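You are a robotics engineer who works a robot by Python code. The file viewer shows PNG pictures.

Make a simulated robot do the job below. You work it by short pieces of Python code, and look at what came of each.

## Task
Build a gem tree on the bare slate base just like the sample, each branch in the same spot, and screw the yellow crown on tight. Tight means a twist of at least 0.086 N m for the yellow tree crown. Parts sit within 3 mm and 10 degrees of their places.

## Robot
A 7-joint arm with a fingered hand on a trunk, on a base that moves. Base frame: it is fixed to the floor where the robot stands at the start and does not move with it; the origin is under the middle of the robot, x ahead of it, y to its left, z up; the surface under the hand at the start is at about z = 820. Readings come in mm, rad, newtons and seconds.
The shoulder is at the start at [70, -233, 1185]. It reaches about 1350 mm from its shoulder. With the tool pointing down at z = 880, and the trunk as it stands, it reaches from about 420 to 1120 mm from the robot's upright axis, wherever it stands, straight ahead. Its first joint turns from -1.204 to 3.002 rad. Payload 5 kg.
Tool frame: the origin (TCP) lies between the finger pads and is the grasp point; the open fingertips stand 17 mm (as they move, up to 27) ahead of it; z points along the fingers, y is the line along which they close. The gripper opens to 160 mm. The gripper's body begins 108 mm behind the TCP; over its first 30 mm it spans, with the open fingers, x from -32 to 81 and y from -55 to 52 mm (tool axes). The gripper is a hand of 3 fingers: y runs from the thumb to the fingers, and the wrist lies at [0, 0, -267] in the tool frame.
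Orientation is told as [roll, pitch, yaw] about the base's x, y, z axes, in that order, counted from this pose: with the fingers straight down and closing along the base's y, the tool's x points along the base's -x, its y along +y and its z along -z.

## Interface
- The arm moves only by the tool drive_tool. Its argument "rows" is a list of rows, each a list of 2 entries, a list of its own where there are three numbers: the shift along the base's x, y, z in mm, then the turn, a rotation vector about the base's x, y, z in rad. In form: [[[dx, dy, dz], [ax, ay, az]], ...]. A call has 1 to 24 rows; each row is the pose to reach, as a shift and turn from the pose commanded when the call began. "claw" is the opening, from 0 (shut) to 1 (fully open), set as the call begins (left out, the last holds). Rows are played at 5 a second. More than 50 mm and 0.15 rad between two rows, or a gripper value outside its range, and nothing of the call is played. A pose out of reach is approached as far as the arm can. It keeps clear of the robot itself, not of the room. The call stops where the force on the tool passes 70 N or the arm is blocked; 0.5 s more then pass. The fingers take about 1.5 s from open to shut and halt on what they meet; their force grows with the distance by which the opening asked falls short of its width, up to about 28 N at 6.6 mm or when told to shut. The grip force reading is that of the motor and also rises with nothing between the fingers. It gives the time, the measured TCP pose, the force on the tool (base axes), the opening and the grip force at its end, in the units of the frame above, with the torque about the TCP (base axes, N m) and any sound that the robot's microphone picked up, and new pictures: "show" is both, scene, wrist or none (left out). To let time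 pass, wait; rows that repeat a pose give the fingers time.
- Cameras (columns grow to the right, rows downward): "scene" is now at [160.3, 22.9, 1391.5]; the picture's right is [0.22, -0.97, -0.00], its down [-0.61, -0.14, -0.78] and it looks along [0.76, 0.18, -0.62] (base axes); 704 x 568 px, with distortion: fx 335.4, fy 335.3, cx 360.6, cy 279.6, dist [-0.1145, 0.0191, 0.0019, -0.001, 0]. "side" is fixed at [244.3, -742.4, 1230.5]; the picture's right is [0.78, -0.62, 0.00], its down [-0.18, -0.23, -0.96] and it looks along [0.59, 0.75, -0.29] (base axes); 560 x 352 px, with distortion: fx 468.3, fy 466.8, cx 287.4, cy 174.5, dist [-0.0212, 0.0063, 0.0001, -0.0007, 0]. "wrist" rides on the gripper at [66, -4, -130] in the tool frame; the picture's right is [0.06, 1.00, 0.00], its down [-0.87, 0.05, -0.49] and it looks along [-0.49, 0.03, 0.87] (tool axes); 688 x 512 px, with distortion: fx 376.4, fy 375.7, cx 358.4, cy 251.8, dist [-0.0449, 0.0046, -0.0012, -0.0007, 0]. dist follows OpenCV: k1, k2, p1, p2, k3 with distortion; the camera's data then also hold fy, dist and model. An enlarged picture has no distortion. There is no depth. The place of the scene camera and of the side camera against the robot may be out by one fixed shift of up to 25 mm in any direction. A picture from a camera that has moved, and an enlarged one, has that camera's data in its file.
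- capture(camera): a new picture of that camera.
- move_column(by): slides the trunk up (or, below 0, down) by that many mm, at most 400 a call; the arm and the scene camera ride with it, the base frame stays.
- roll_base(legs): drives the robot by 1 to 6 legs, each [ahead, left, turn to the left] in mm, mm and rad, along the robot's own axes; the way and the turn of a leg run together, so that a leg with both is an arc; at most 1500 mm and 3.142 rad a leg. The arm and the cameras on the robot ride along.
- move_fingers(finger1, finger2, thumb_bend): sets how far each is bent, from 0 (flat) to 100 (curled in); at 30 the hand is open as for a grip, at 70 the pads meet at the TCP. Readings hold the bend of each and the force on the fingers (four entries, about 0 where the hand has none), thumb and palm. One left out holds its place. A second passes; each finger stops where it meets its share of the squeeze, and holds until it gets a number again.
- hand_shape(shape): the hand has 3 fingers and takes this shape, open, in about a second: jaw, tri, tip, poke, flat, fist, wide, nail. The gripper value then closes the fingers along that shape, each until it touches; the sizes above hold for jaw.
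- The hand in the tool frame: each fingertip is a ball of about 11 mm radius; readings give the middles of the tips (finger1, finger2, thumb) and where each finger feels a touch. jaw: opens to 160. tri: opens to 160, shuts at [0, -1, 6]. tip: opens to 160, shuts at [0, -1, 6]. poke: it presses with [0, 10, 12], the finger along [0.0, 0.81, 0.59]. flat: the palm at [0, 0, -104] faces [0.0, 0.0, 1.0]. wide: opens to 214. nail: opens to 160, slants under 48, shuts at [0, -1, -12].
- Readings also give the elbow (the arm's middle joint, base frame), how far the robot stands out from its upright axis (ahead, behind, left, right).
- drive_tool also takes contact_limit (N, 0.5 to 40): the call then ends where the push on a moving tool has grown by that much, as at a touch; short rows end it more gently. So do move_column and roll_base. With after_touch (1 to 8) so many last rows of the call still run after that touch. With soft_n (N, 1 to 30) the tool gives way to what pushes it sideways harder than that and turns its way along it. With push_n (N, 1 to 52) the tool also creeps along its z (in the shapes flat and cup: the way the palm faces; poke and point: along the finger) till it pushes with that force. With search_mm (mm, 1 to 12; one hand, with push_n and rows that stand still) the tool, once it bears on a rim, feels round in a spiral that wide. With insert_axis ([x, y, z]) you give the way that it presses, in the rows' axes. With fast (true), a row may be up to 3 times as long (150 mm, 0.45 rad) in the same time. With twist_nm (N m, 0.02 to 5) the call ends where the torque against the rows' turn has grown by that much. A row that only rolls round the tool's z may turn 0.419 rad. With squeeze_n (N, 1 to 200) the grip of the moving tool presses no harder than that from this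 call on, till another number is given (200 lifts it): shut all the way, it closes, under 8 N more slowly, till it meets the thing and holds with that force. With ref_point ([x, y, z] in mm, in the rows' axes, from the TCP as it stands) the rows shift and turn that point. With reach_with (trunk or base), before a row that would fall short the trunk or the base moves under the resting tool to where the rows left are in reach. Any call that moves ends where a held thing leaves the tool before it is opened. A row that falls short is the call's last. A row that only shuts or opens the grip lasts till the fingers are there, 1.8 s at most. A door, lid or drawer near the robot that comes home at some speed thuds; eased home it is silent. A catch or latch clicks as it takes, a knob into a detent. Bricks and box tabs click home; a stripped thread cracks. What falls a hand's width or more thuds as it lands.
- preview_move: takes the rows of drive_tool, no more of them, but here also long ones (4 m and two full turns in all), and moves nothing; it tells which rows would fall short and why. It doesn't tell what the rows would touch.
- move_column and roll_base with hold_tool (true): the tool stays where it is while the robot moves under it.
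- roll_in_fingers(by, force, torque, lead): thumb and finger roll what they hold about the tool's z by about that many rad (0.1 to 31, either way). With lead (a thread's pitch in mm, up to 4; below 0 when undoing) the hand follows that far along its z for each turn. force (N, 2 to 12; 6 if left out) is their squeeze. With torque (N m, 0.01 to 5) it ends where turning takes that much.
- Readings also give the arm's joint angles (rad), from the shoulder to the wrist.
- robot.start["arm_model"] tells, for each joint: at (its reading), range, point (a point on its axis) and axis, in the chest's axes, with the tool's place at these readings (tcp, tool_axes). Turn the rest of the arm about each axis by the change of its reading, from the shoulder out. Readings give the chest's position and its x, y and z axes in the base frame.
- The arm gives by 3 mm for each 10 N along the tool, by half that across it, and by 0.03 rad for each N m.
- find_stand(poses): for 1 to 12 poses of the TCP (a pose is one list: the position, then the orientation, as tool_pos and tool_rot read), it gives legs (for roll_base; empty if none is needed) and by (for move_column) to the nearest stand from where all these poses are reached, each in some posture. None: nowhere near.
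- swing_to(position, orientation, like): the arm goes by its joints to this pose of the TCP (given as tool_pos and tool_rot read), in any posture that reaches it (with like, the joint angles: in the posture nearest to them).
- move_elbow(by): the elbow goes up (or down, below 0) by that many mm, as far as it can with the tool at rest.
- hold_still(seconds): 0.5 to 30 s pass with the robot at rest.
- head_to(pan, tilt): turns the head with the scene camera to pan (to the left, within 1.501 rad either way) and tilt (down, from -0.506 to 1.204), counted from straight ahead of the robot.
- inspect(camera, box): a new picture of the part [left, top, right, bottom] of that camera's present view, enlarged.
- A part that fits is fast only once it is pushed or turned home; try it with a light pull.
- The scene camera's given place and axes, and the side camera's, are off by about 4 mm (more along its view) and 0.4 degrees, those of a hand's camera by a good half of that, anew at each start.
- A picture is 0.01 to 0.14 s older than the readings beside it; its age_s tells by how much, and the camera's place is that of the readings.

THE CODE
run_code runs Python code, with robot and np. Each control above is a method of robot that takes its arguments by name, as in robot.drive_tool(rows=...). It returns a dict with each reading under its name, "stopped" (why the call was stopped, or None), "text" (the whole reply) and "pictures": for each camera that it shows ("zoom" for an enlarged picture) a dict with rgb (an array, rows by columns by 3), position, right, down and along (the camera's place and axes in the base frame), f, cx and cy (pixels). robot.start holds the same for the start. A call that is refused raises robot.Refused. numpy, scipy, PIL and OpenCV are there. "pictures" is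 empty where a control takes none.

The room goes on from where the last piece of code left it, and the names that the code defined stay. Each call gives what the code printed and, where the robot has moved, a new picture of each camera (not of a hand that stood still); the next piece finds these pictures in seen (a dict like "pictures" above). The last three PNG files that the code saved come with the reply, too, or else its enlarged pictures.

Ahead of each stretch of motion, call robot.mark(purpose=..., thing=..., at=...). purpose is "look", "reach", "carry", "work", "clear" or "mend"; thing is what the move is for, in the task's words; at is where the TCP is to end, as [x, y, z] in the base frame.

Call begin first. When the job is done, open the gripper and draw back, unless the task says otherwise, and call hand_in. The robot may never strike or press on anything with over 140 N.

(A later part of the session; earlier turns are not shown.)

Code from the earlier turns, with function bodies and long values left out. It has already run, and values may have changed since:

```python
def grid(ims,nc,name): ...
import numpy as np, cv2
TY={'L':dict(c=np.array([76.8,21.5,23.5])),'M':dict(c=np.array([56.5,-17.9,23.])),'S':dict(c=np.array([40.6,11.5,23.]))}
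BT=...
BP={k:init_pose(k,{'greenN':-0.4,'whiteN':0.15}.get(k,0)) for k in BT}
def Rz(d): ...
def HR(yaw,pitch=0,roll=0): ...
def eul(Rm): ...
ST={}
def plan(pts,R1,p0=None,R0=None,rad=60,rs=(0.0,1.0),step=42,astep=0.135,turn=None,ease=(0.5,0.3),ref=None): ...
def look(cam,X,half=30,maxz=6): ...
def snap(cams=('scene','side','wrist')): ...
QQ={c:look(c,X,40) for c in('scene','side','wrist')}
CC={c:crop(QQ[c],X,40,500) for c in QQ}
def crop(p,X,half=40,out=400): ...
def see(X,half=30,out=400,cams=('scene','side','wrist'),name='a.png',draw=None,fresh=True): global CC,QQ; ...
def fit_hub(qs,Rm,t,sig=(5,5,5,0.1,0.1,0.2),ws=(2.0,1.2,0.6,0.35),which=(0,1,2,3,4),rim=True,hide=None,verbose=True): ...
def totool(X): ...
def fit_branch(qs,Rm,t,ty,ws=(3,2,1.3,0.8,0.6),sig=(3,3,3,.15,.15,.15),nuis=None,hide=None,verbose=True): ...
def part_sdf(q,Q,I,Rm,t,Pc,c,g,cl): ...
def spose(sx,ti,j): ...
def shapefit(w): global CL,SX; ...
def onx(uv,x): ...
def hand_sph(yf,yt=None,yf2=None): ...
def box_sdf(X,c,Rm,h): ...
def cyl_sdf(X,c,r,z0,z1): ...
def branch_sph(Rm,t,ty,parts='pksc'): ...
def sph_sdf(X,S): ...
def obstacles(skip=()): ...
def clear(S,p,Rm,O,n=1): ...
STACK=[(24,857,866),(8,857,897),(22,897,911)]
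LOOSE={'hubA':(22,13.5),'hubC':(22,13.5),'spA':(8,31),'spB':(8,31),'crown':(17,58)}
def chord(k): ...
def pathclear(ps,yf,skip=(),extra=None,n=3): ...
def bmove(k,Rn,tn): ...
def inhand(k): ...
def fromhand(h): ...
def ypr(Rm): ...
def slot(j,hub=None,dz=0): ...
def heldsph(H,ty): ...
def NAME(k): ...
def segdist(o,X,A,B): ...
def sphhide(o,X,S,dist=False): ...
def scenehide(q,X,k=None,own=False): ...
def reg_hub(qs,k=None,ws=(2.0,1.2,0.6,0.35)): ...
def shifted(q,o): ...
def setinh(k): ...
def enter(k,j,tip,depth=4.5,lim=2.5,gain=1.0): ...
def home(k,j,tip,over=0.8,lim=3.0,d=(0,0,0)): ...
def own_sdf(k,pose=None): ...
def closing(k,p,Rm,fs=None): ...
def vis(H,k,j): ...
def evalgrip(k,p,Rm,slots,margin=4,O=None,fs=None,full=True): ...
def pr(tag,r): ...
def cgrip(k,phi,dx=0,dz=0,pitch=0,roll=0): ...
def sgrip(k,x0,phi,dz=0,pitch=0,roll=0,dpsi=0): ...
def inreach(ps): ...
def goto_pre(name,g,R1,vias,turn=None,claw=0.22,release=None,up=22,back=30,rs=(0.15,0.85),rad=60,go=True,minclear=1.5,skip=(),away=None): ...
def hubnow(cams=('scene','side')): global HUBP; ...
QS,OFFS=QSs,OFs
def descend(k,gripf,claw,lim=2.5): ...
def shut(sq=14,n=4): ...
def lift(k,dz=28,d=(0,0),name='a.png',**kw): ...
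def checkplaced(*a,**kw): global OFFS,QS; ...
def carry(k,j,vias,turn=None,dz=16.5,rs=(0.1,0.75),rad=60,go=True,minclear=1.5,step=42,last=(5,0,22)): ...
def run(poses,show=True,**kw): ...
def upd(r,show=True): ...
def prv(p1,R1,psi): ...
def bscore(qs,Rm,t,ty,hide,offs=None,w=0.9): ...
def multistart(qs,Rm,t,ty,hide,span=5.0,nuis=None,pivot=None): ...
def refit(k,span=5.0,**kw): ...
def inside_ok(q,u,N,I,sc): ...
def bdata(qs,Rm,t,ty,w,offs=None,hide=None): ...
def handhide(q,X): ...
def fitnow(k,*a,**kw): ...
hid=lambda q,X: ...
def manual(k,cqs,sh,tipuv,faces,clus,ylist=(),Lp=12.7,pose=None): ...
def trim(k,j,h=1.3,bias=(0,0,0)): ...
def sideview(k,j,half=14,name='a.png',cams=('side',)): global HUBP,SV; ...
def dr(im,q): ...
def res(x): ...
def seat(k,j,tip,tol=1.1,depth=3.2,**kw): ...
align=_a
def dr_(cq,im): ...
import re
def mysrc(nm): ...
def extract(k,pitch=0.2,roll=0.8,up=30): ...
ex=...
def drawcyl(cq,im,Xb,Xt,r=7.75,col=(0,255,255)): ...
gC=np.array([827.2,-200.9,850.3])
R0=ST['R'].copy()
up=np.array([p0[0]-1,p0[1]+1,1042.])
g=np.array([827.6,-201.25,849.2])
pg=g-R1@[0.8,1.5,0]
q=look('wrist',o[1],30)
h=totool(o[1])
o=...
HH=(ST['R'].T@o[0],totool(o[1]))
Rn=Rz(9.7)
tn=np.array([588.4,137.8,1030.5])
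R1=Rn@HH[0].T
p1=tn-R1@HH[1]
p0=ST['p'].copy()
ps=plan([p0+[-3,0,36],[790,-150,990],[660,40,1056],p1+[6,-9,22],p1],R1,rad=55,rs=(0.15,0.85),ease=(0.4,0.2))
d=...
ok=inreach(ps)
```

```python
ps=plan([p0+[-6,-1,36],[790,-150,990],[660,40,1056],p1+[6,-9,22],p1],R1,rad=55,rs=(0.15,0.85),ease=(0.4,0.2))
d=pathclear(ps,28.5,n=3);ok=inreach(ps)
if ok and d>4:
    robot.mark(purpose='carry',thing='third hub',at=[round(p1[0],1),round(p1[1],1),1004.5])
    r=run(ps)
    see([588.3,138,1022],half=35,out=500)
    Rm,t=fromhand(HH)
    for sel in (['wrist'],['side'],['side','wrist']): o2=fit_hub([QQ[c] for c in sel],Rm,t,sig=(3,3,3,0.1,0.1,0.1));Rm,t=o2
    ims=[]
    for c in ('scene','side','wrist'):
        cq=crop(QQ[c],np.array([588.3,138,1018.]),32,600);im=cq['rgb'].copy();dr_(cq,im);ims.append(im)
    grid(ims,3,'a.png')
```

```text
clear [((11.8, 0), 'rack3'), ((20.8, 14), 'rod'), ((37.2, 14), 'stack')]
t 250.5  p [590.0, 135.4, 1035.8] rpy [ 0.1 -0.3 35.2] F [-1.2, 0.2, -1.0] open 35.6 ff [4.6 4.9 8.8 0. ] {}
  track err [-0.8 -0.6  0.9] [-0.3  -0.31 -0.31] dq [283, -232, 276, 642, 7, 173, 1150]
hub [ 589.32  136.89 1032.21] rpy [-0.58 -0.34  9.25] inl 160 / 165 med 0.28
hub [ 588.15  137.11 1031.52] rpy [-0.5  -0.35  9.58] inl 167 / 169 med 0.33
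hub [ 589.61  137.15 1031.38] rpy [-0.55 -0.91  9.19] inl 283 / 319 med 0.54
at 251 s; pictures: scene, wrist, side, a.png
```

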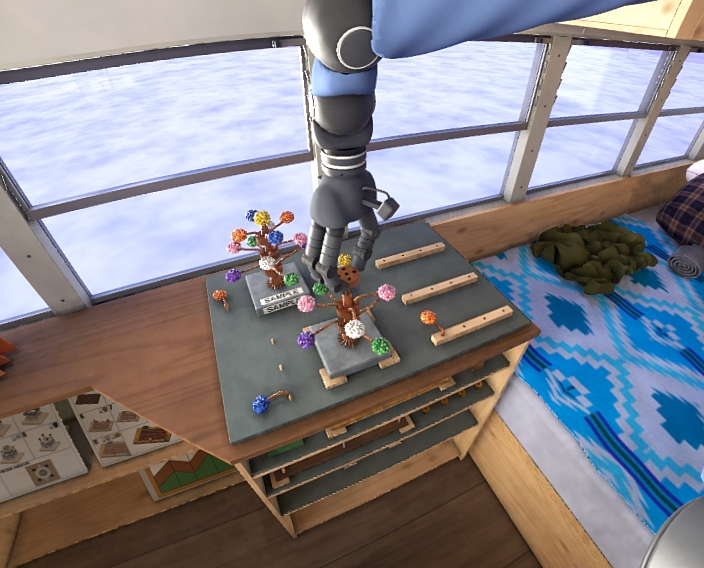

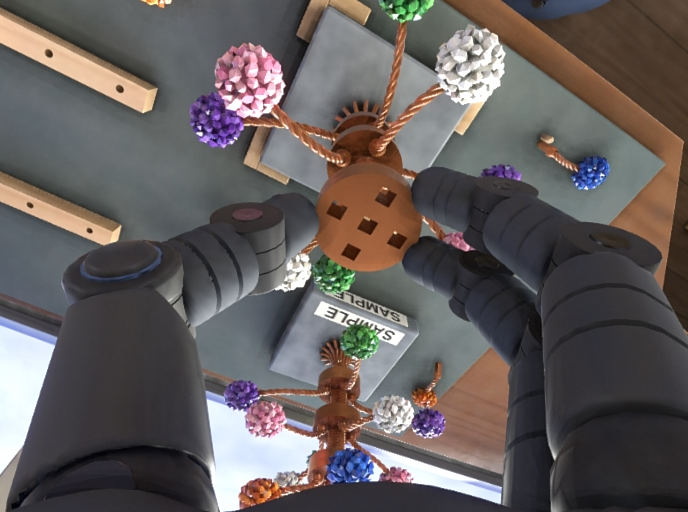

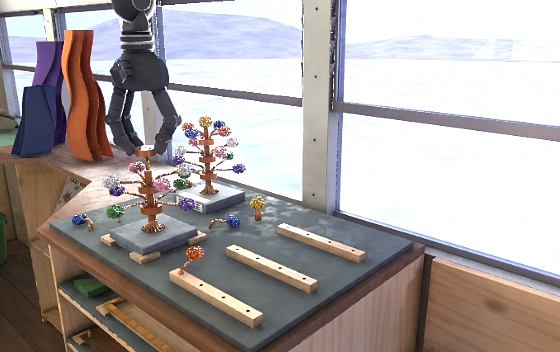

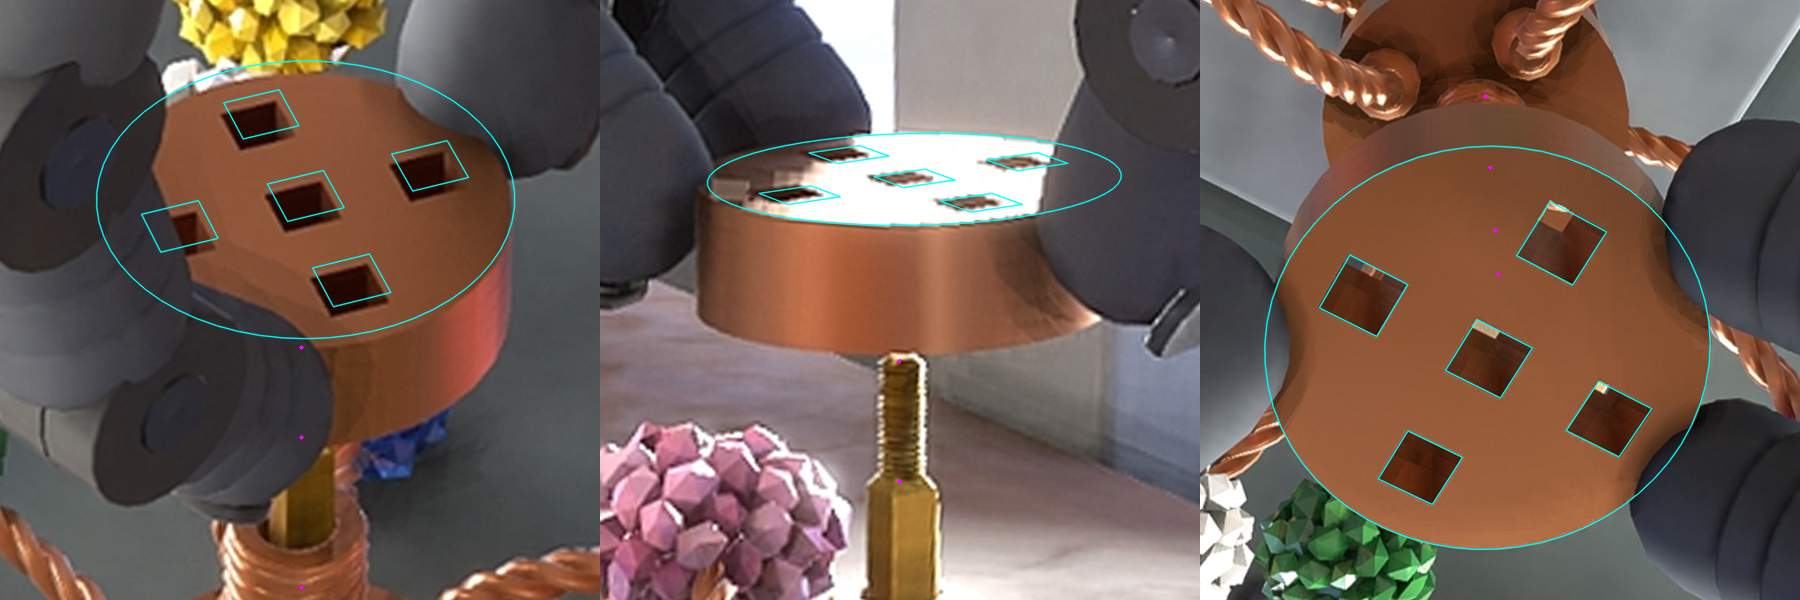

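```python
o2=fit_hub([QQ['scene'],QQ['side']],Rz(9.4),np.array([588.1,137.3,1031.5]),sig=(3,3,3,0.1,0.1,0.1))
Rn=Rz(9.7);tn=np.array([588.45,137.65,o2[1][2]]);dR=Rn@o2[0].T
p1=tn+dR@(ST['p']-o2[1]);R1=dR@ST['R'];print(p1-ST['p'])
HH=(ST['R'].T@o2[0],totool(o2[1]))
D_=o2[1][2]-999.9
print(clear(hand_sph(28.5)[0],p1-[0,0,D_],R1,obstacles(('rod','stack')),3),clear(hand_sph(37)[0],p1-[0,0,D_],R1,obstacles(('rod','stack')),3))
if np.abs(p1-ST['p']).max()<2.5:
    robot.mark(purpose='carry',thing='third hub',at=(p1-[0,0,D_]).round(1).tolist())
    zs=[1.5,4,7,10,13,17,20,23,26,29,D_,D_+1.2]
    r=run([(p1-[0,0,z],R1) for z in zs],contact_limit=3.0)
    Rm,t=fromhand(HH);print(t)
    see([588.3,138,t[2]-5],half=38,out=500)
    o=fit_hub([QQ['side'],QQ['scene']],Rm,t,sig=(3,3,3,0.1,0.1,0.1))
```

```text
hub [ 587.99  137.76 1031.38] rpy [-0.47 -0.44  9.36] inl 293 / 299 med 0.31
[ 0.51  -0.13  -0.034]
[(17.2, 'pinkL'), (20.0, 'pinkR'), (22.3, 'whiteF')] [(16.5, 'pinkL'), (23.2, 'pinkR'), (24.4, 'whiteF')]
t 253.2  p [591.7, 135.4, 1004.5] rpy [ 0.7  0.2 35.8] F [-1.9, 0.3, -1.9] open 35.6 ff [5.3 4.9 8.6 0. ] {}
  track err [1.2 0.1 1.4] [-0.13  0.3   0.23] dq [-53, 1, -12, 4, 14, -43, -9]
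[ 589.607  137.762 1000.124]
hub [588.68 137.79 999.36] rpy [ 0.08  0.57 10.05] inl 287 / 303 med 0.29
at 253 s; pictures: scene, wrist, side, a.png
```

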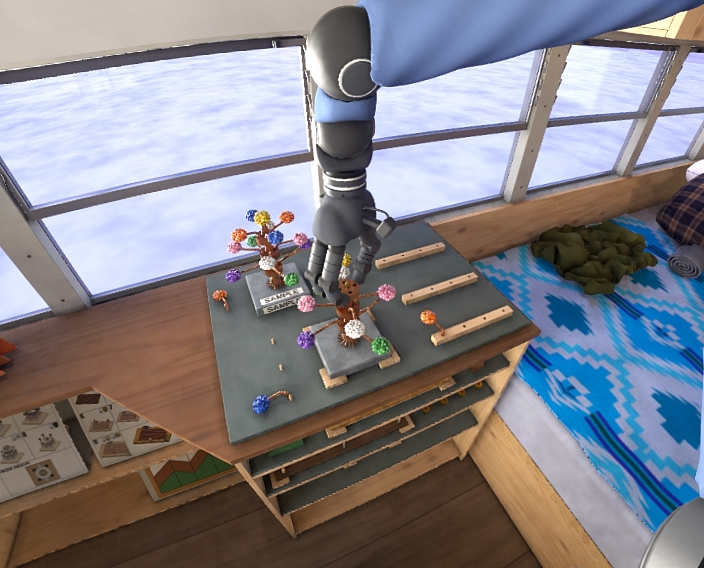

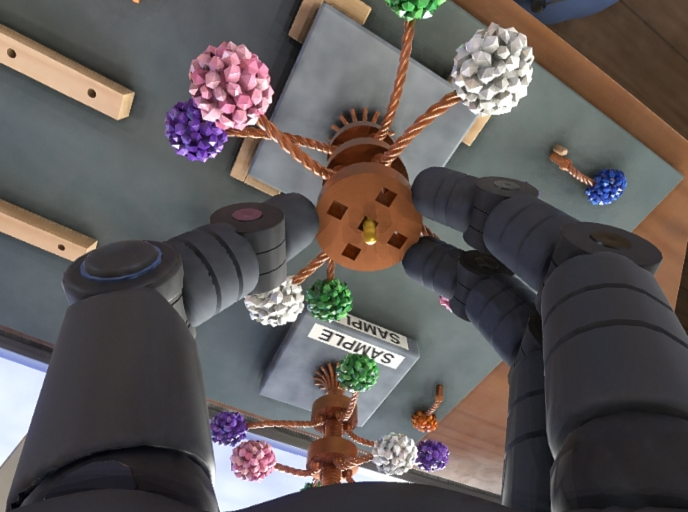

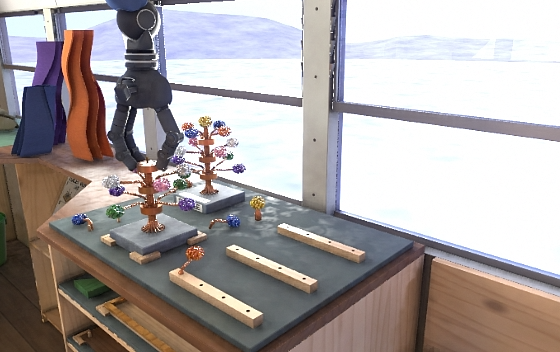

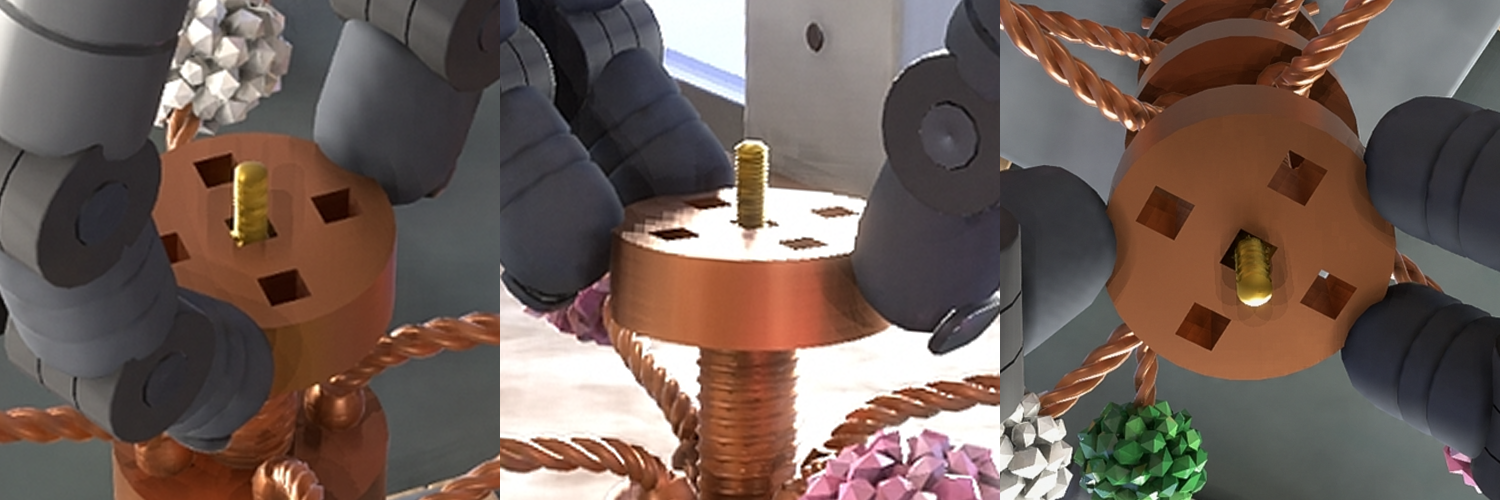

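```python
HUBP=(Rz(10.0),np.array([588.45,137.75,999.4]));STACK.append((22,986,999.4))
import builtins
def pr2(tag,r):
    import io,contextlib
    b=io.StringIO()
    with contextlib.redirect_stdout(b): pr(tag,r)
    print(re.sub(r'np.float64\(([^)]*)\)',r'\1',b.getvalue()),end='')
for k,phis in (('blueL',(-40,-30,-15,0,180,195,210,225)),('blueM',(-30,-15,0,15,165,180,195,210,225)),('orangeL',(-40,0,190,200,210,220,235)),('orangeR',(-40,-20,0,20,160,180,200,220))):
    for ph in phis:
        p,Rm=cgrip(k,ph);r_=evalgrip(k,p,Rm,(0,2) if k[0]=='b' else (1,3));pr2(f'{k} {ph} psi {chord(k)[0]+ph:.0f}',r_)
grid([look('scene',[794,272,975],110)['rgb'],look('side',[794,272,975],110)['rgb']],2,'a.png')
```

```text
blueL -40 psi 63 y0 20.2 (31.0, 'pin') low 0.3 own 2.4 ['c39', 'c42', 'c2'] {0: ([17.0, -23.0, -17.0], (16.9, 'stack'), [0.9, 1.0, 1.0]), 2: ([17.0, -23.0, 163.0], (16.2, 'stack'), [0.1, 0.9, 1.0])}
blueL -30 psi 73 y0 20.2 (36.3, 'pin') low 0.3 own 5.0 ['c40', 'c42', 'c1'] {0: ([13.0, -26.0, -7.0], (20.9, 'whiteN'), [0.9, 1.0, 1.0]), 2: ([13.0, -26.0, 173.0], (21.7, 'whiteF'), [0.1, 0.8, 1.0])}
blueL -15 psi 88 y0 20.5 (36.3, 'pin') low 0.3 own 8.3 ['c41', 'c42', 'c1'] {0: ([5.0, -28.0, 10.0], (21.2, 'whiteN'), [0.9, 1.0, 1.0]), 2: ([5.0, -28.0, -170.0], (21.9, 'whiteF'), [0.1, 0.6, 1.0])}
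blueL 0 psi 103 y0 20.5 (29.0, 'pin') low 0.3 own 8.2 ['c42', 'c41', 'c3'] {0: ([-3.0, -28.0, 27.0], (18.8, 'stack'), [0.9, 1.0, 1.0]), 2: ([-3.0, -28.0, -153.0], (19.5, 'stack'), [0.0, 0.4, 1.0])}
blueL 180 psi 283 y0 20.5 (36.4, 'pin') low 0.3 own 4.3 ['c42', 'c41', 'c2'] {0: ([3.0, 28.0, -153.0], (20.7, 'whiteN'), [0.9, 1.0, 1.0]), 2: ([3.0, 28.0, 27.0], (21.5, 'whiteF'), [0.0, 0.9, 1.0])}
blueL 195 psi 298 y0 20.5 (36.3, 'pin') low 0.3 own 7.9 ['c42', 'c40', 'c1'] {0: ([11.0, 26.0, -136.0], (21.6, 'whiteN'), [0.9, 1.0, 1.0]), 2: ([11.0, 26.0, 44.0], (22.3, 'whiteF'), [0.0, 0.8, 1.0])}
blueL 210 psi 313 y0 20.2 (28.0, 'pin') low 0.3 own 8.4 ['c42', 'c39', 'c2'] {0: ([17.0, 23.0, -120.0], (17.5, 'stack'), [0.9, 1.0, 1.0]), 2: ([17.0, 23.0, 60.0], (18.2, 'stack'), [0.1, 0.6, 1.0])}
blueL 225 psi 328 y0 20.2 (19.6, 'pin') low 0.3 own 5.2 ['c41', 'c38', 'c4'] {0: ([23.0, 18.0, -105.0], (9.4, 'stack'), [0.9, 1.0, 0.9]), 2: ([23.0, 18.0, 75.0], (10.0, 'stack'), [0.0, 0.6, 0.9])}
blueM -30 psi -49 y0 20.5 (1.4, 'crown') low 0.3 own 5.3 ['c40', 'c42', 'c1'] {0: ([11.0, -26.0, -7.0], (21.8, 'whiteN'), [0.9, 1.0, 1.0]), 2: ([11.0, -26.0, 173.0], (21.9, 'stack'), [0.1, 0.8, 0.9])}
blueM -15 psi -34 y0 20.5 (13.7, 'crown') low 0.3 own 8.3 ['c41', 'c42', 'c2'] {0: ([4.0, -28.0, 10.0], (22.2, 'whiteN'), [0.9, 1.0, 1.0]), 2: ([4.0, -28.0, -170.0], (22.8, 'whiteF'), [0.1, 0.6, 1.0])}
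blueM 0 psi -19 y0 20.5 (22.4, 'crown') low 0.3 own 8.3 ['c42', 'c41', 'c4'] {0: ([-4.0, -28.0, 27.0], (18.8, 'stack'), [0.9, 1.0, 1.0]), 2: ([-4.0, -28.0, -153.0], (19.5, 'stack'), [0.0, 0.4, 1.0])}
blueM 15 psi -4 y0 20.2 (29.4, 'crown') low 0.3 own 4.3 ['c42', 'c40', 'c6'] {0: ([-12.0, -26.0, 44.0], (11.4, 'stack'), [0.9, 1.0, 1.0]), 2: ([-12.0, -26.0, -136.0], (12.0, 'stack'), [0.0, 0.4, 1.0])}
blueM 165 psi 146 y0 20.5 (26.2, 'crown') low 0.3 own -0.4 ['c41', 'c42', 'c3'] {0: ([-4.0, 28.0, -170.0], (15.8, 'stack'), [0.9, 1.0, 1.0]), 2: ([-4.0, 28.0, 10.0], (15.2, 'stack'), [0.2, 1.0, 1.0])}
blueM 180 psi 161 y0 20.5 (36.5, 'crown') low 0.3 own 4.2 ['c42', 'c41', 'c2'] {0: ([4.0, 28.0, -153.0], (21.6, 'whiteN'), [0.9, 1.0, 1.0]), 2: ([4.0, 28.0, 27.0], (22.3, 'whiteF'), [0.0, 0.9, 1.0])}
blueM 195 psi 176 y0 20.5 (30.7, 'crown') low 0.3 own 7.9 ['c42', 'c40', 'c1'] {0: ([12.0, 26.0, -136.0], (22.5, 'whiteN'), [0.9, 1.0, 1.0]), 2: ([12.0, 26.0, 44.0], (23.2, 'whiteF'), [0.0, 0.8, 1.0])}
blueM 210 psi 191 y0 20.2 (23.6, 'crown') low 0.3 own 8.4 ['c42', 'c39', 'c2'] {0: ([18.0, 22.0, -121.0], (17.5, 'stack'), [0.9, 1.0, 1.0]), 2: ([18.0, 22.0, 59.0], (18.2, 'stack'), [0.0, 0.7, 1.0])}
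blueM 225 psi 206 y0 20.2 (15.5, 'crown') low 0.3 own 5.2 ['c41', 'c38', 'c4'] {0: ([23.0, 17.0, -106.0], (9.4, 'stack'), [0.9, 1.0, 0.9]), 2: ([23.0, 17.0, 74.0], (10.0, 'stack'), [0.0, 0.6, 0.9])}
orangeL -40 psi -17 y0 20.2 (1.1, 'sample') low 0.3 own 2.4 ['c39', 'c42', 'c2'] {1: ([16.0, -24.0, 72.0], (16.2, 'stack'), [0.1, 0.9, 0.9]), 3: ([16.0, -24.0, -108.0], (17.1, 'stack'), [0.8, 0.9, 1.0])}
orangeL 0 psi 23 y0 20.5 (11.9, 'sample') low 0.3 own 8.3 ['c42', 'c41', 'c4'] {1: ([-4.0, -28.0, 117.0], (18.6, 'stack'), [0.0, 0.9, 0.9]), 3: ([-4.0, -28.0, -63.0], (19.7, 'stack'), [1.0, 1.0, 1.0])}
orangeL 190 psi 213 y0 20.5 (10.3, 'sample') low 0.3 own 6.8 ['c42', 'c40', 'c1'] {1: ([9.0, 27.0, -52.0], (22.1, 'pinkL'), [0.0, 0.9, 1.0]), 3: ([9.0, 27.0, 128.0], (21.5, 'pinkR'), [1.0, 0.8, 1.0])}
orangeL 200 psi 223 y0 20.2 (12.2, 'sslab') low 0.3 own 8.9 ['c42', 'c40', 'c1'] {1: ([14.0, 25.0, -41.0], (22.8, 'stack'), [0.0, 0.9, 1.0]), 3: ([14.0, 25.0, 139.0], (22.8, 'pinkR'), [1.0, 0.9, 1.0])}
orangeL 210 psi 233 y0 20.2 (14.8, 'sslab') low 0.3 own 8.4 ['c42', 'c39', 'c2'] {1: ([18.0, 22.0, -31.0], (17.3, 'stack'), [0.0, 0.9, 1.0]), 3: ([18.0, 22.0, 149.0], (18.2, 'stack'), [1.0, 1.0, 1.0])}
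orangeL 220 psi 243 y0 20.2 (18.7, 'sslab') low 0.3 own 6.4 ['c41', 'c38', 'c3'] {1: ([22.0, 19.0, -20.0], (11.8, 'stack'), [0.0, 0.9, 1.0]), 3: ([22.0, 19.0, 160.0], (12.6, 'stack'), [1.0, 1.0, 1.0])}
orangeL 235 psi 258 y0 20.2 (27.3, 'sslab') low 0.3 own 2.3 ['c40', 'c38', 'c4'] {1: ([26.0, 13.0, -6.0], (3.6, 'stack'), [0.1, 0.9, 0.2]), 3: ([26.0, 13.0, 174.0], (4.7, 'stack'), [1.0, 1.0, 0.2])}
orangeR -40 psi -14 y0 20.5 (8.0, 'purpleM') low 23.5 own 3.6 ['c39', 'c39', 'c1'] {1: ([1.0, -2.0, 77.0], (17.9, 'stack'), [1.0, 0.9, 1.0]), 3: ([1.0, -2.0, -103.0], (18.8, 'stack'), [1.0, 1.0, 1.0])}
orangeR -20 psi 6 y0 20.5 (9.4, 'purpleM') low 23.5 own 7.8 ['c39', 'c39', 'c1'] {1: ([1.0, -2.0, 97.0], (24.5, 'pinkL'), [0.0, 0.9, 1.0]), 3: ([1.0, -2.0, -83.0], (23.9, 'pinkR'), [1.0, 1.0, 1.0])}
orangeR 0 psi 26 y0 20.5 (14.5, 'rack1') low 23.5 own 8.4 ['c39', 'c39', 'c2'] {1: ([-0.0, -2.0, 117.0], (21.0, 'stack'), [0.0, 0.9, 1.0]), 3: ([-0.0, -2.0, -63.0], (21.9, 'stack'), [1.0, 1.0, 1.0])}
orangeR 20 psi 46 y0 20.5 (8.2, 'rack1') low 23.5 own 3.2 ['c39', 'c39', 'c2'] {1: ([-1.0, -2.0, 137.0], (11.6, 'stack'), [0.0, 0.9, 1.0]), 3: ([-1.0, -2.0, -43.0], (12.4, 'stack'), [1.0, 1.0, 1.0])}
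orangeR 160 psi 186 y0 20.5 (12.2, 'rack1') low 23.5 own -0.9 ['c39', 'c39', 'c2'] {1: ([-1.0, 2.0, -83.0], (15.2, 'stack'), [0.9, 0.9, 0.8]), 3: ([-1.0, 2.0, 97.0], (16.1, 'stack'), [1.0, 0.9, 0.8])}
orangeR 180 psi 206 y0 20.5 (20.3, 'rack1') low 23.5 own 4.8 ['c39', 'c39', 'c2'] {1: ([0.0, 2.0, -63.0], (23.0, 'pinkL'), [0.1, 0.9, 1.0]), 3: ([0.0, 2.0, 117.0], (22.7, 'pinkR'), [1.0, 0.9, 1.0])}
orangeR 200 psi 226 y0 20.5 (18.2, 'rack1') low 23.5 own 9.0 ['c39', 'c39', 'c1'] {1: ([1.0, 2.0, -43.0], (22.9, 'pinkL'), [0.1, 0.9, 1.0]), 3: ([1.0, 2.0, 137.0], (22.4, 'pinkR'), [1.0, 0.9, 1.0])}
orangeR 220 psi 246 y0 20.5 (10.0, 'rack1') low 23.5 own 7.2 ['c39', 'c39', 'c1'] {1: ([2.0, 2.0, -23.0], (13.6, 'stack'), [0.2, 0.9, 0.7]), 3: ([2.0, 2.0, 157.0], (14.4, 'stack'), [1.0, 1.0, 0.7])}
at 253 s; pictures: a.png
```

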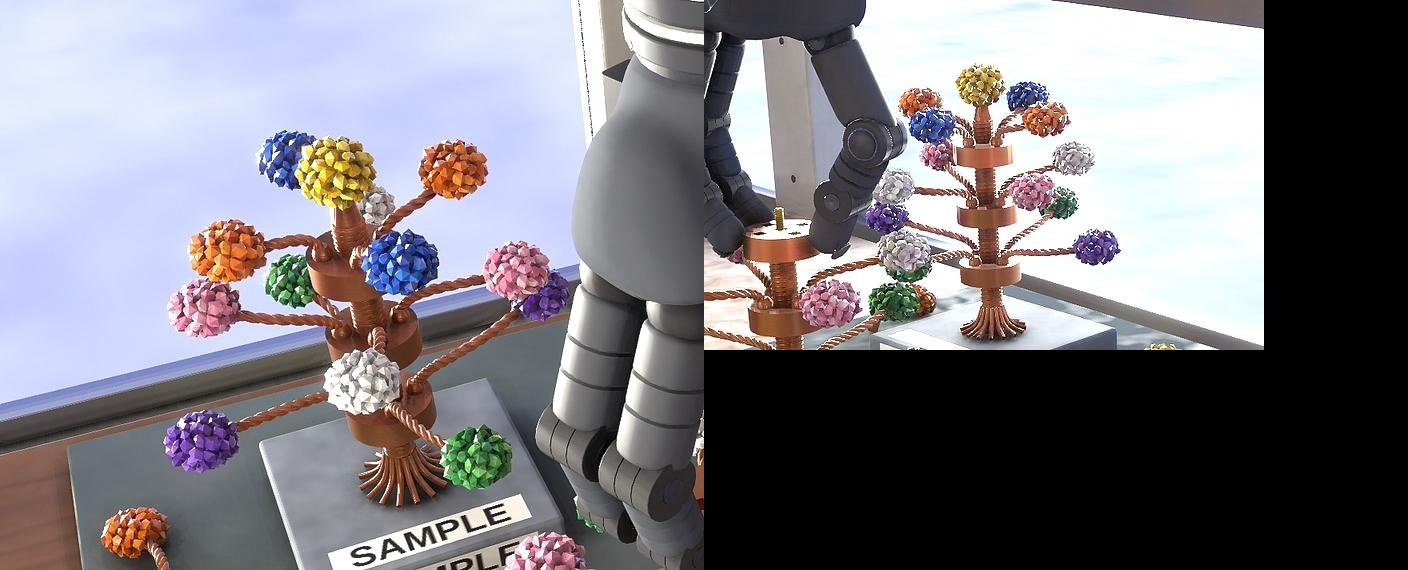

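```python
k='blueM';j=0;GR=dict(phi=-9)
g,R1=cgrip(k,**GR);pr2('grip',evalgrip(k,g,R1,(j,)))
p0=ST['p'].copy();R0=ST['R'].copy();up=np.array([p0[0],p0[1],1036.])
robot.mark(purpose='clear',thing='third hub',at=up.round(1).tolist())
r=run([(p0,R0),(p0,R0)]+[(np.array([p0[0],p0[1],z]),R0) for z in (1011,1025,1036)],claw=0.33)
ok=goto_pre(NAME(k),g,R1,[[755,92,1030]],claw=0.21,away=ST['p']+[16,-4,12],up=26,skip=(k,),rs=(0.05,0.65),rad=50,minclear=5)
if ok:
    BP[k]=fitnow(k)
qh,of=hubnow();print(ypr(HUBP[0]),HUBP[1],of)
```

```text
grip y0 20.2 (17.6, 'crown') low 0.3 own 9.1 ['c42', 'c42', 'c2'] {0: ([1.0, -28.0, 17.0], (22.9, 'whiteN'), [0.9, 1.0, 1.0])}
t 255.4  p [589.9, 136.0, 1035.3] rpy [ 0.7  0.1 35.8] F [-0.2, 0.1, 0.1] open 52.0 ff [0.  0.1 0.  0. ] {}
  track err [-1.8  0.6 -0.7] [ 0.07 -0.09  0.  ] dq [49, 2, 10, -14, -12, 57, -12]
13 [  0.    0.  -27.8] [756.2  98.2 850.1]
clear [((14.6, 1), 'rod'), ((17.1, 10), 'sample'), ((17.5, 12), 'whiteN'), ((17.9, 11), 'crown'), ((21.1, 0), 'stack')]
t 258.4  p [755.4, 97.8, 876.5] rpy [ -0.1   0.1 -27.7] F [0.1, -0.2, -0.3] open 34.6 ff [0.  0.1 0.  0.1] {}
  track err [-0.8 -0.4  0.4] [-0.05  0.15  0.06] dq [-279, -54, -131, -353, 40, -206, 798]
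 t [712.43 113.42 845.13] ypr [-36.   27.9  -4.6] sd [0.11 0.18 0.1 ] [0.36 0.26 0.23] offs [[0.04, -0.07, 0.05], [1.2, 0.95, -0.5]] inl [[5, 0, 17, 0], [42, 20, 58, 48], [36, 27, 56, 64]]
hub ypr [9.8 0.  0.2] offs [[0.04, 0.13, 0.0], [0.23, -0.14, -0.18]] inl [(151, 171), (156, 172)]
hub ypr [9.9 0.  0.2] offs [[0.04, 0.15, 0.01], [0.22, -0.14, -0.18]] inl [(152, 171), (150, 172)]
[9.875 0.039 0.233] [588.45 137.75 999.4 ] [[ 0.044  0.155  0.008]
 [ 0.222 -0.137 -0.181]]
at 258 s; pictures: scene, wrist, side, a.png
```

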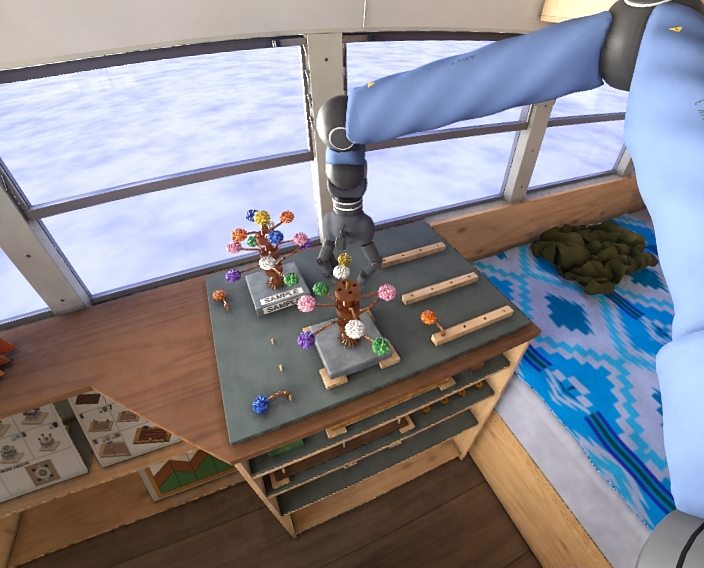

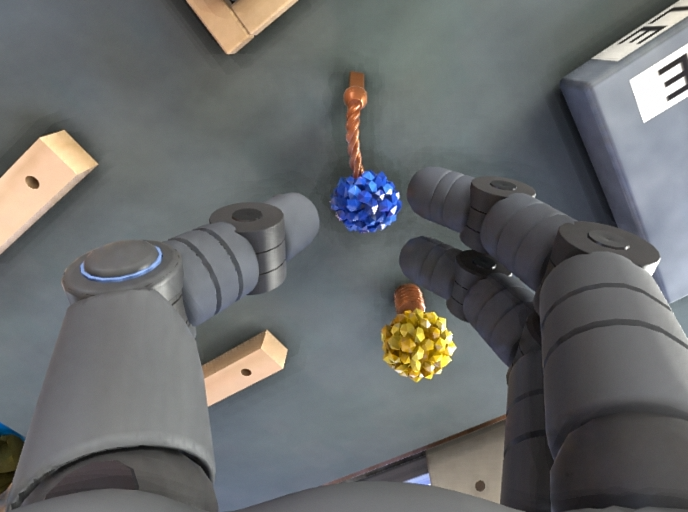

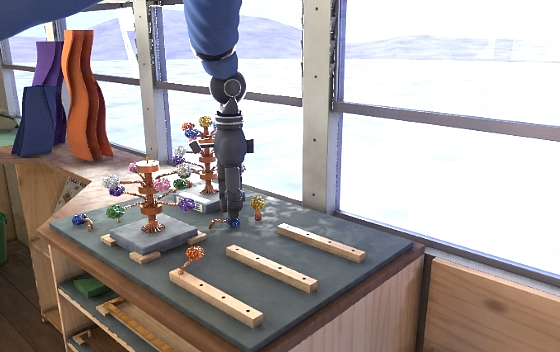

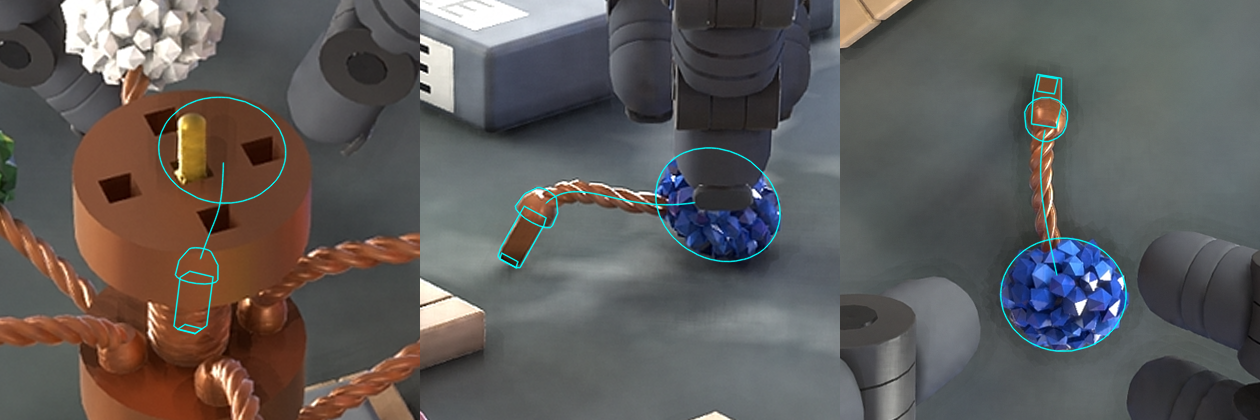

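```python
see([823.4,96.6,860],half=34,out=500,name='c.png',fresh=False);CRQ=dict(CC)
SW=('side','wrist')
BP[k]=fitnow(k,cams=SW)
r=descend(k,lambda:cgrip(k,**GR),0.2)
BP[k]=fitnow(k,cams=SW,name='b.png');c=totool(chord(k)[1]);print('cluster in tool',c.round(1),OFFS)
if ST['p'][2]<853 and abs(c[0])<3.5 and abs(c[1]-2)<3.5 and c[2]<9.5:
    shut(14);print(ST['fingertips'])
    lift(k,dz=32,d=(0,0),cams=SW)
    H=inhand(k);print('cluster in tool',(H[0]@TY[BT[k]]['c']+H[1]).round(1))
```

```text
t [713.05 114.66 844.48] ypr [-36.2  27.6  -4.7] sd [0.35 0.64 0.31] [0.37 0.27 0.23] offs [[0.59, -0.22, -0.09]] inl [[36, 20, 59, 47], [35, 27, 57, 64]]
grip y0 20.5 (16.9, 'crown') low 0.3 own 9.1 ['c41', 'c42', 'c3'] {}
shift [  1.67  -0.56 -26.45]
t 260.4 stopped in row 5: the force on the tool changed by as much a p [759.1, 97.4, 850.1] rpy [  0.2  -0.2 -28.1] F [0.9, 0.0, 1.5] open 32.3 ff [1.3 0.  0.3 0. ] {}
  track err [2.  0.2 0.1] [ 0.09 -0.31  0.05] dq [-33, -3, -16, -3, 28, -38, 10]
 t [713.77 116.08 843.8 ] ypr [-36.1  27.7  -4.8] sd [0.34 0.64 0.31] [0.37 0.29 0.24] offs [[-0.26, 0.22, -0.22]] inl [[33, 19, 59, 15], [36, 27, 58, 61]]
cluster in tool [2.4 2.5 6.7] [[ 0.     0.     0.   ]
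 [-0.256  0.217 -0.222]]
t 261.7  p [760.5, 97.7, 850.4] rpy [  0.1  -0.3 -28.3] F [1.1, -0.3, 0.0] open 22.9 ff [5.1 3.9 9.  0. ] {}
  track err [1.4 0.3 0.3] [-0.13  0.   -0.17] dq [0, 0, 0, 0, 0, -2, 0]
[[15.1, 21.4, 6.4], [-15.0, 17.8, 5.7], [0.6, -21.3, 3.5]]
t 262.9  p [761.2, 98.7, 882.3] rpy [  0.2  -0.3 -28.1] F [0.2, 0.4, 0.3] open 22.6 ff [4.4 2.8 6.7 0. ] {}
  track err [ 0.7  1.  -0.1] [ 0.07 -0.1   0.17] dq [33, 7, 23, 3, -33, 35, -5]
 t [715.81 117.1  880.17] ypr [-38.4  31.8  -7.1] sd [0.35 0.65 0.28] [0.4  0.3  0.25] offs [[0.13, -0.27, -0.75]] inl [[37, 24, 59, 16], [39, 25, 58, 52]]
in hand [-7.9 27.9 -4.9] [49.9 -6.   6.3] -> [-10.5  32.1  -7.4] [48.7 -5.2  1.8]
cluster in tool [2.4 1.2 6.3]
at 263 s; pictures: scene, wrist, side, c.png, b.png, a.png
```

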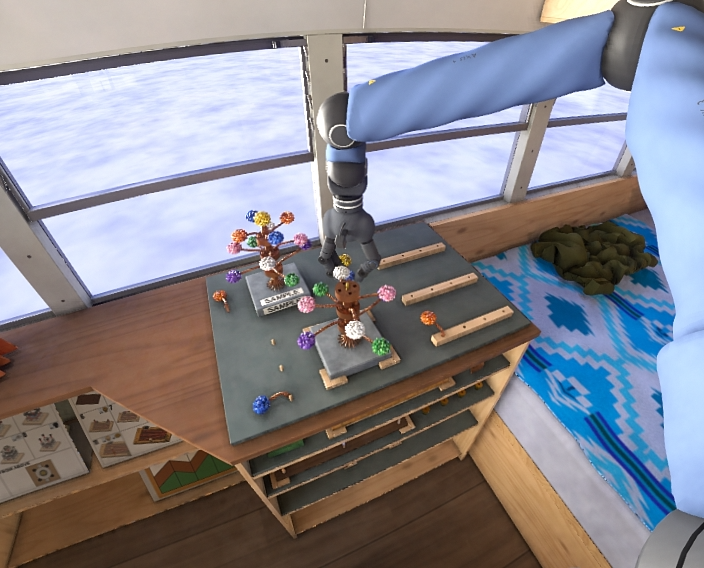

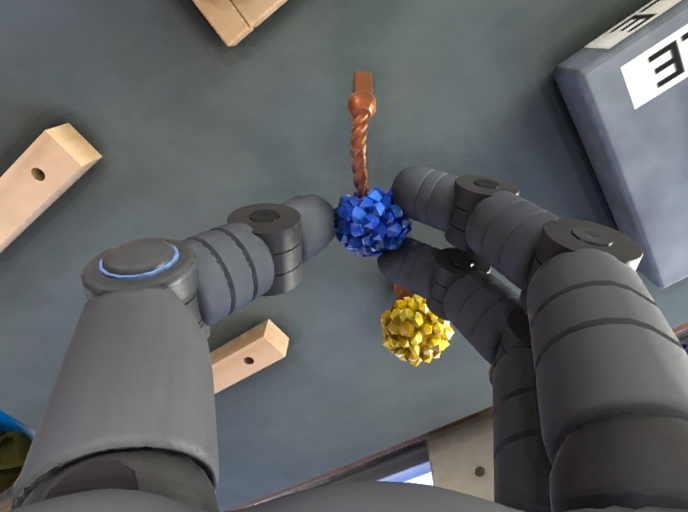

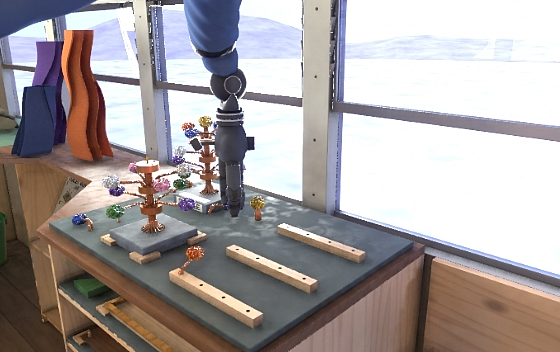

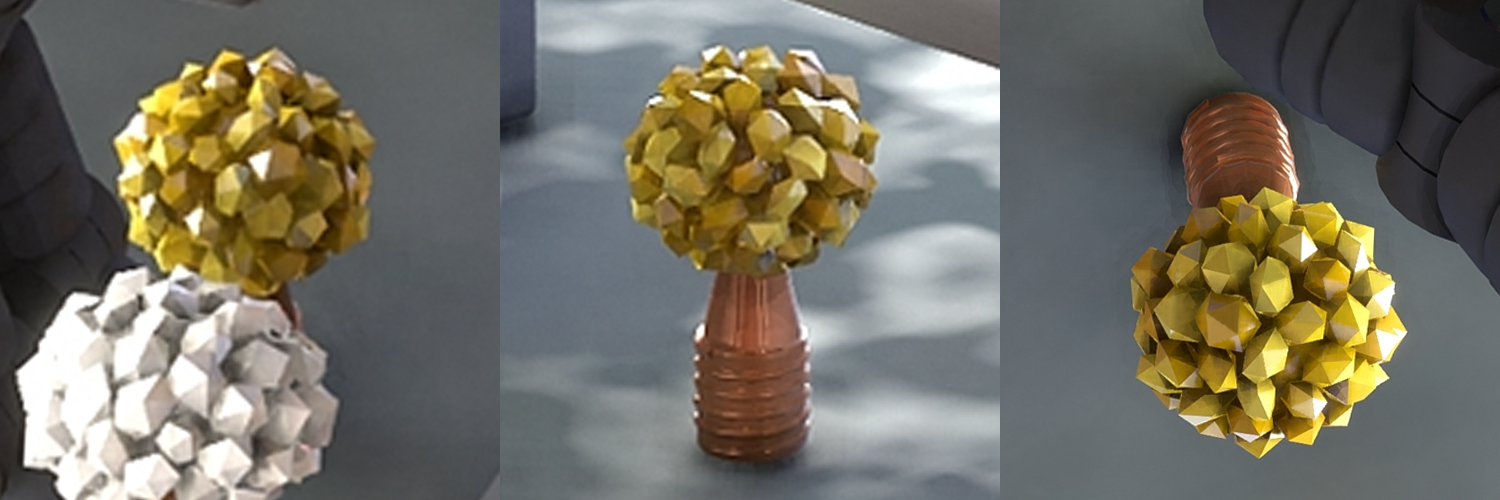

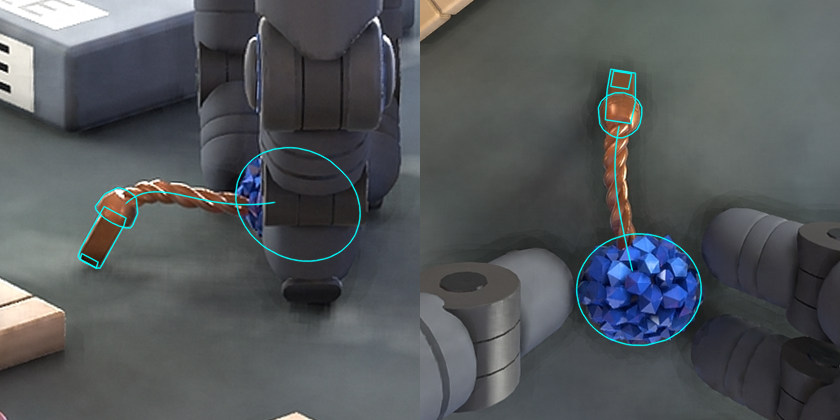

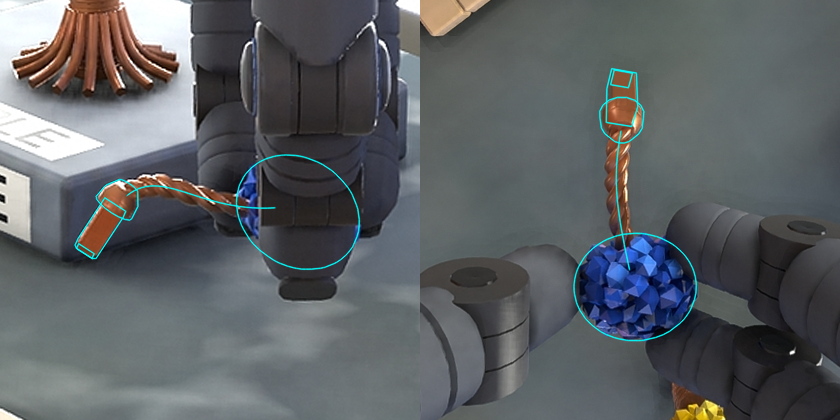

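```python
ok=carry(k,j,[[764,98,1010],[705,125,1078]],dz=20.5,rs=(0.35,0.9),last=(8,0,20),minclear=3.5,rad=45)
if ok: tip=align(k,j,wide=True,ws=(3.5,2.5,1.5,0.9,0.6))
```

```text
13 [  2.4 -32.8  17.4] [ 638.7  156.9 1048. ]
clear [((6.5, 12), 'rod'), ((6.9, 12), 'stack'), ((13.1, 0), 'crown'), ((17.1, 1), 'sample'), ((29.4, 0), 'whiteN')]
t 266.0  p [635.8, 154.6, 1047.5] rpy [  2.6 -32.7  17.1] F [0.6, -0.2, 0.4] open 21.7 ff [5.1 3.  6.7 0. ] {}
  track err [-2.9 -2.3 -0.5] [ 0.09  0.21 -0.22] dq [297, 164, 126, 588, 115, -414, -354]
hub ypr [9.9 0.  0.2] offs [[-0.02, 0.24, -0.08], [0.22, -0.13, -0.15], [0.41, -0.49, -0.76]] inl [(152, 164), (160, 172), (110, 111)]
 t [ 598.31  140.19 1022.08] ypr [ 8.6  0.9 -1.8] sd [0.05 0.04 0.07] [0.31 0.28 0.36] offs [] inl [[17, 17, 0, 0], [39, 17, 0, 0], [16, 15, 0, 0], [0, 0, 45, 19], [0, 0, 46, 31], [0, 0, 49, 33]]
 slip in hand: peg [-0.55  0.12  1.05] turn [-2.1  0.7 -1.2]
 TIP (out,left,up) [-4.09  0.34  9.49] shoulder [-3.88  0.79 22.68] ypr [-1.3  0.9 -2. ]
at 266 s; pictures: scene, wrist, side, a.png
```

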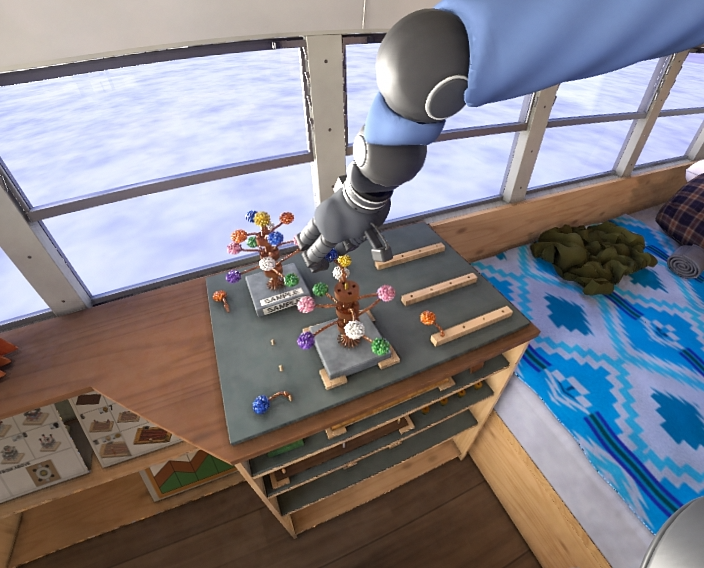

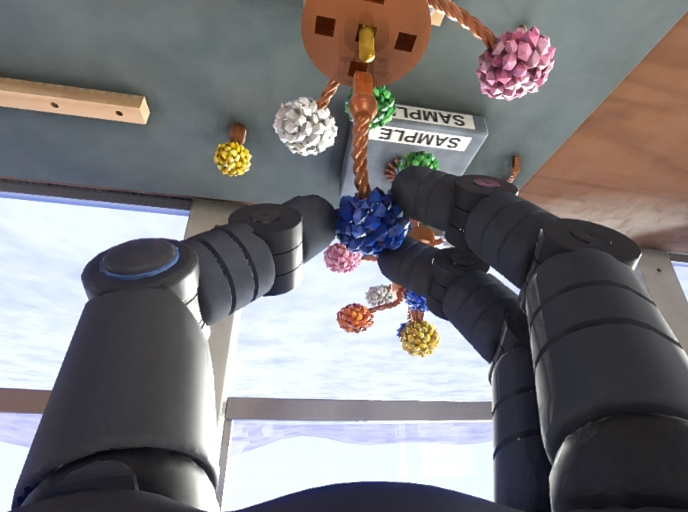

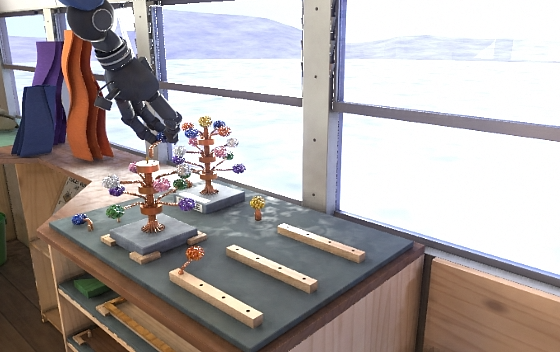

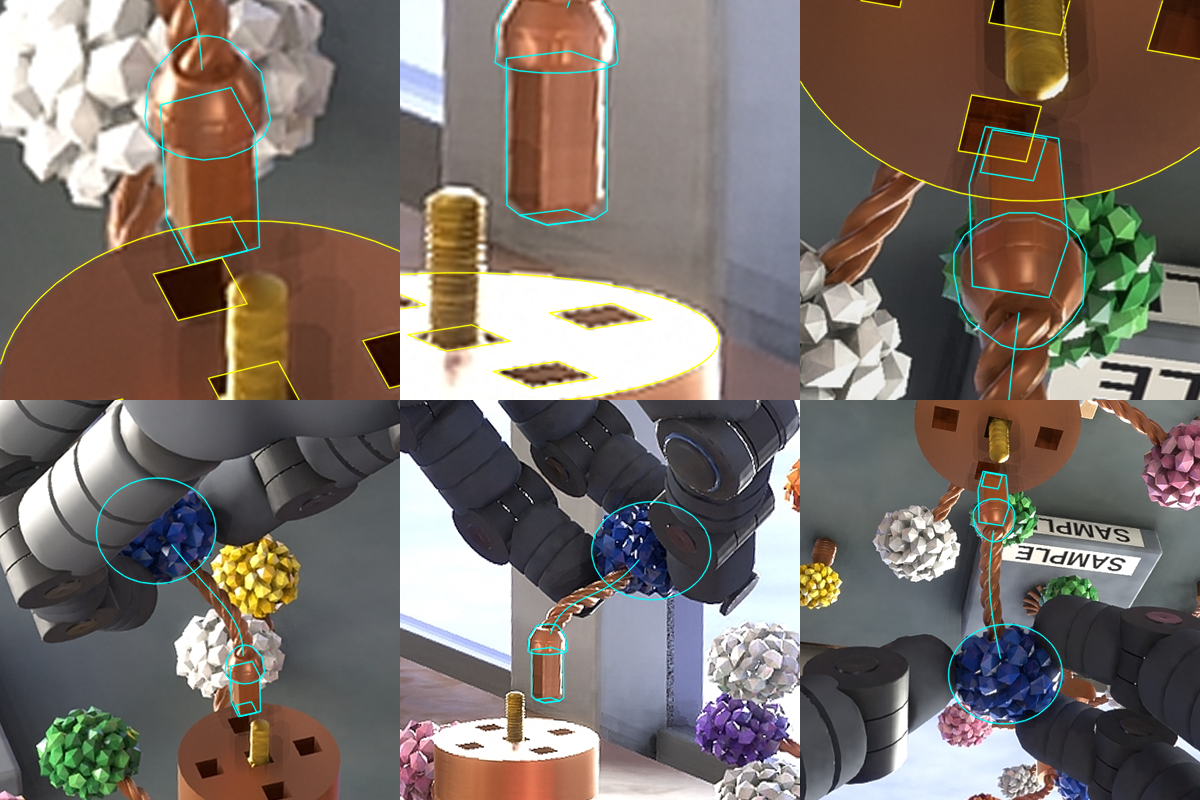

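```python
trim(k,j,h=2.0);tip=align(k,j)
print(clear(hand_sph(21)[0],ST['p']-[0,0,tip[2]+14],ST['R'],obstacles((k,)),3))
```

```text
move [ 3.4  -0.22 -6.62] [ 2.1 -0.5  1.3]
t 267.1  p [641.2, 154.2, 1040.9] rpy [  4.8 -33.6  17.1] F [0.8, -0.2, -0.1] open 21.7 ff [5.2 3.  6.6 0.1] {}
  track err [ 2.  -0.2  0. ] [-0.02  0.16 -0.09] dq [-28, 33, 0, 0, 30, -28, -40]
hub ypr [9.9 0.  0.2] offs [[-0.02, 0.01, -0.03], [0.2, -0.12, -0.15], [0.91, 0.06, 0.66]] inl [(153, 159), (158, 165), (110, 111)]
 t [ 603.05  140.76 1015.5 ] ypr [10.2  0.9  0.4] sd [0.04 0.04 0.06] [0.25 0.26 0.32] offs [] inl [[22, 13, 0, 0], [43, 21, 0, 0], [33, 19, 0, 0], [0, 0, 50, 22], [0, 0, 49, 31], [0, 0, 54, 39]]
 slip in hand: peg [-0.09  0.08  0.41] turn [0.2 0.9 0.5]
 TIP (out,left,up) [0.7  0.57 2.92] shoulder [ 0.89  0.52 16.11] ypr [0.3 0.8 0.2]
[(18.0, 'whiteN'), (20.9, 'stack'), (34.0, 'pinkL')]
at 267 s; pictures: scene, wrist, side, a.png
```

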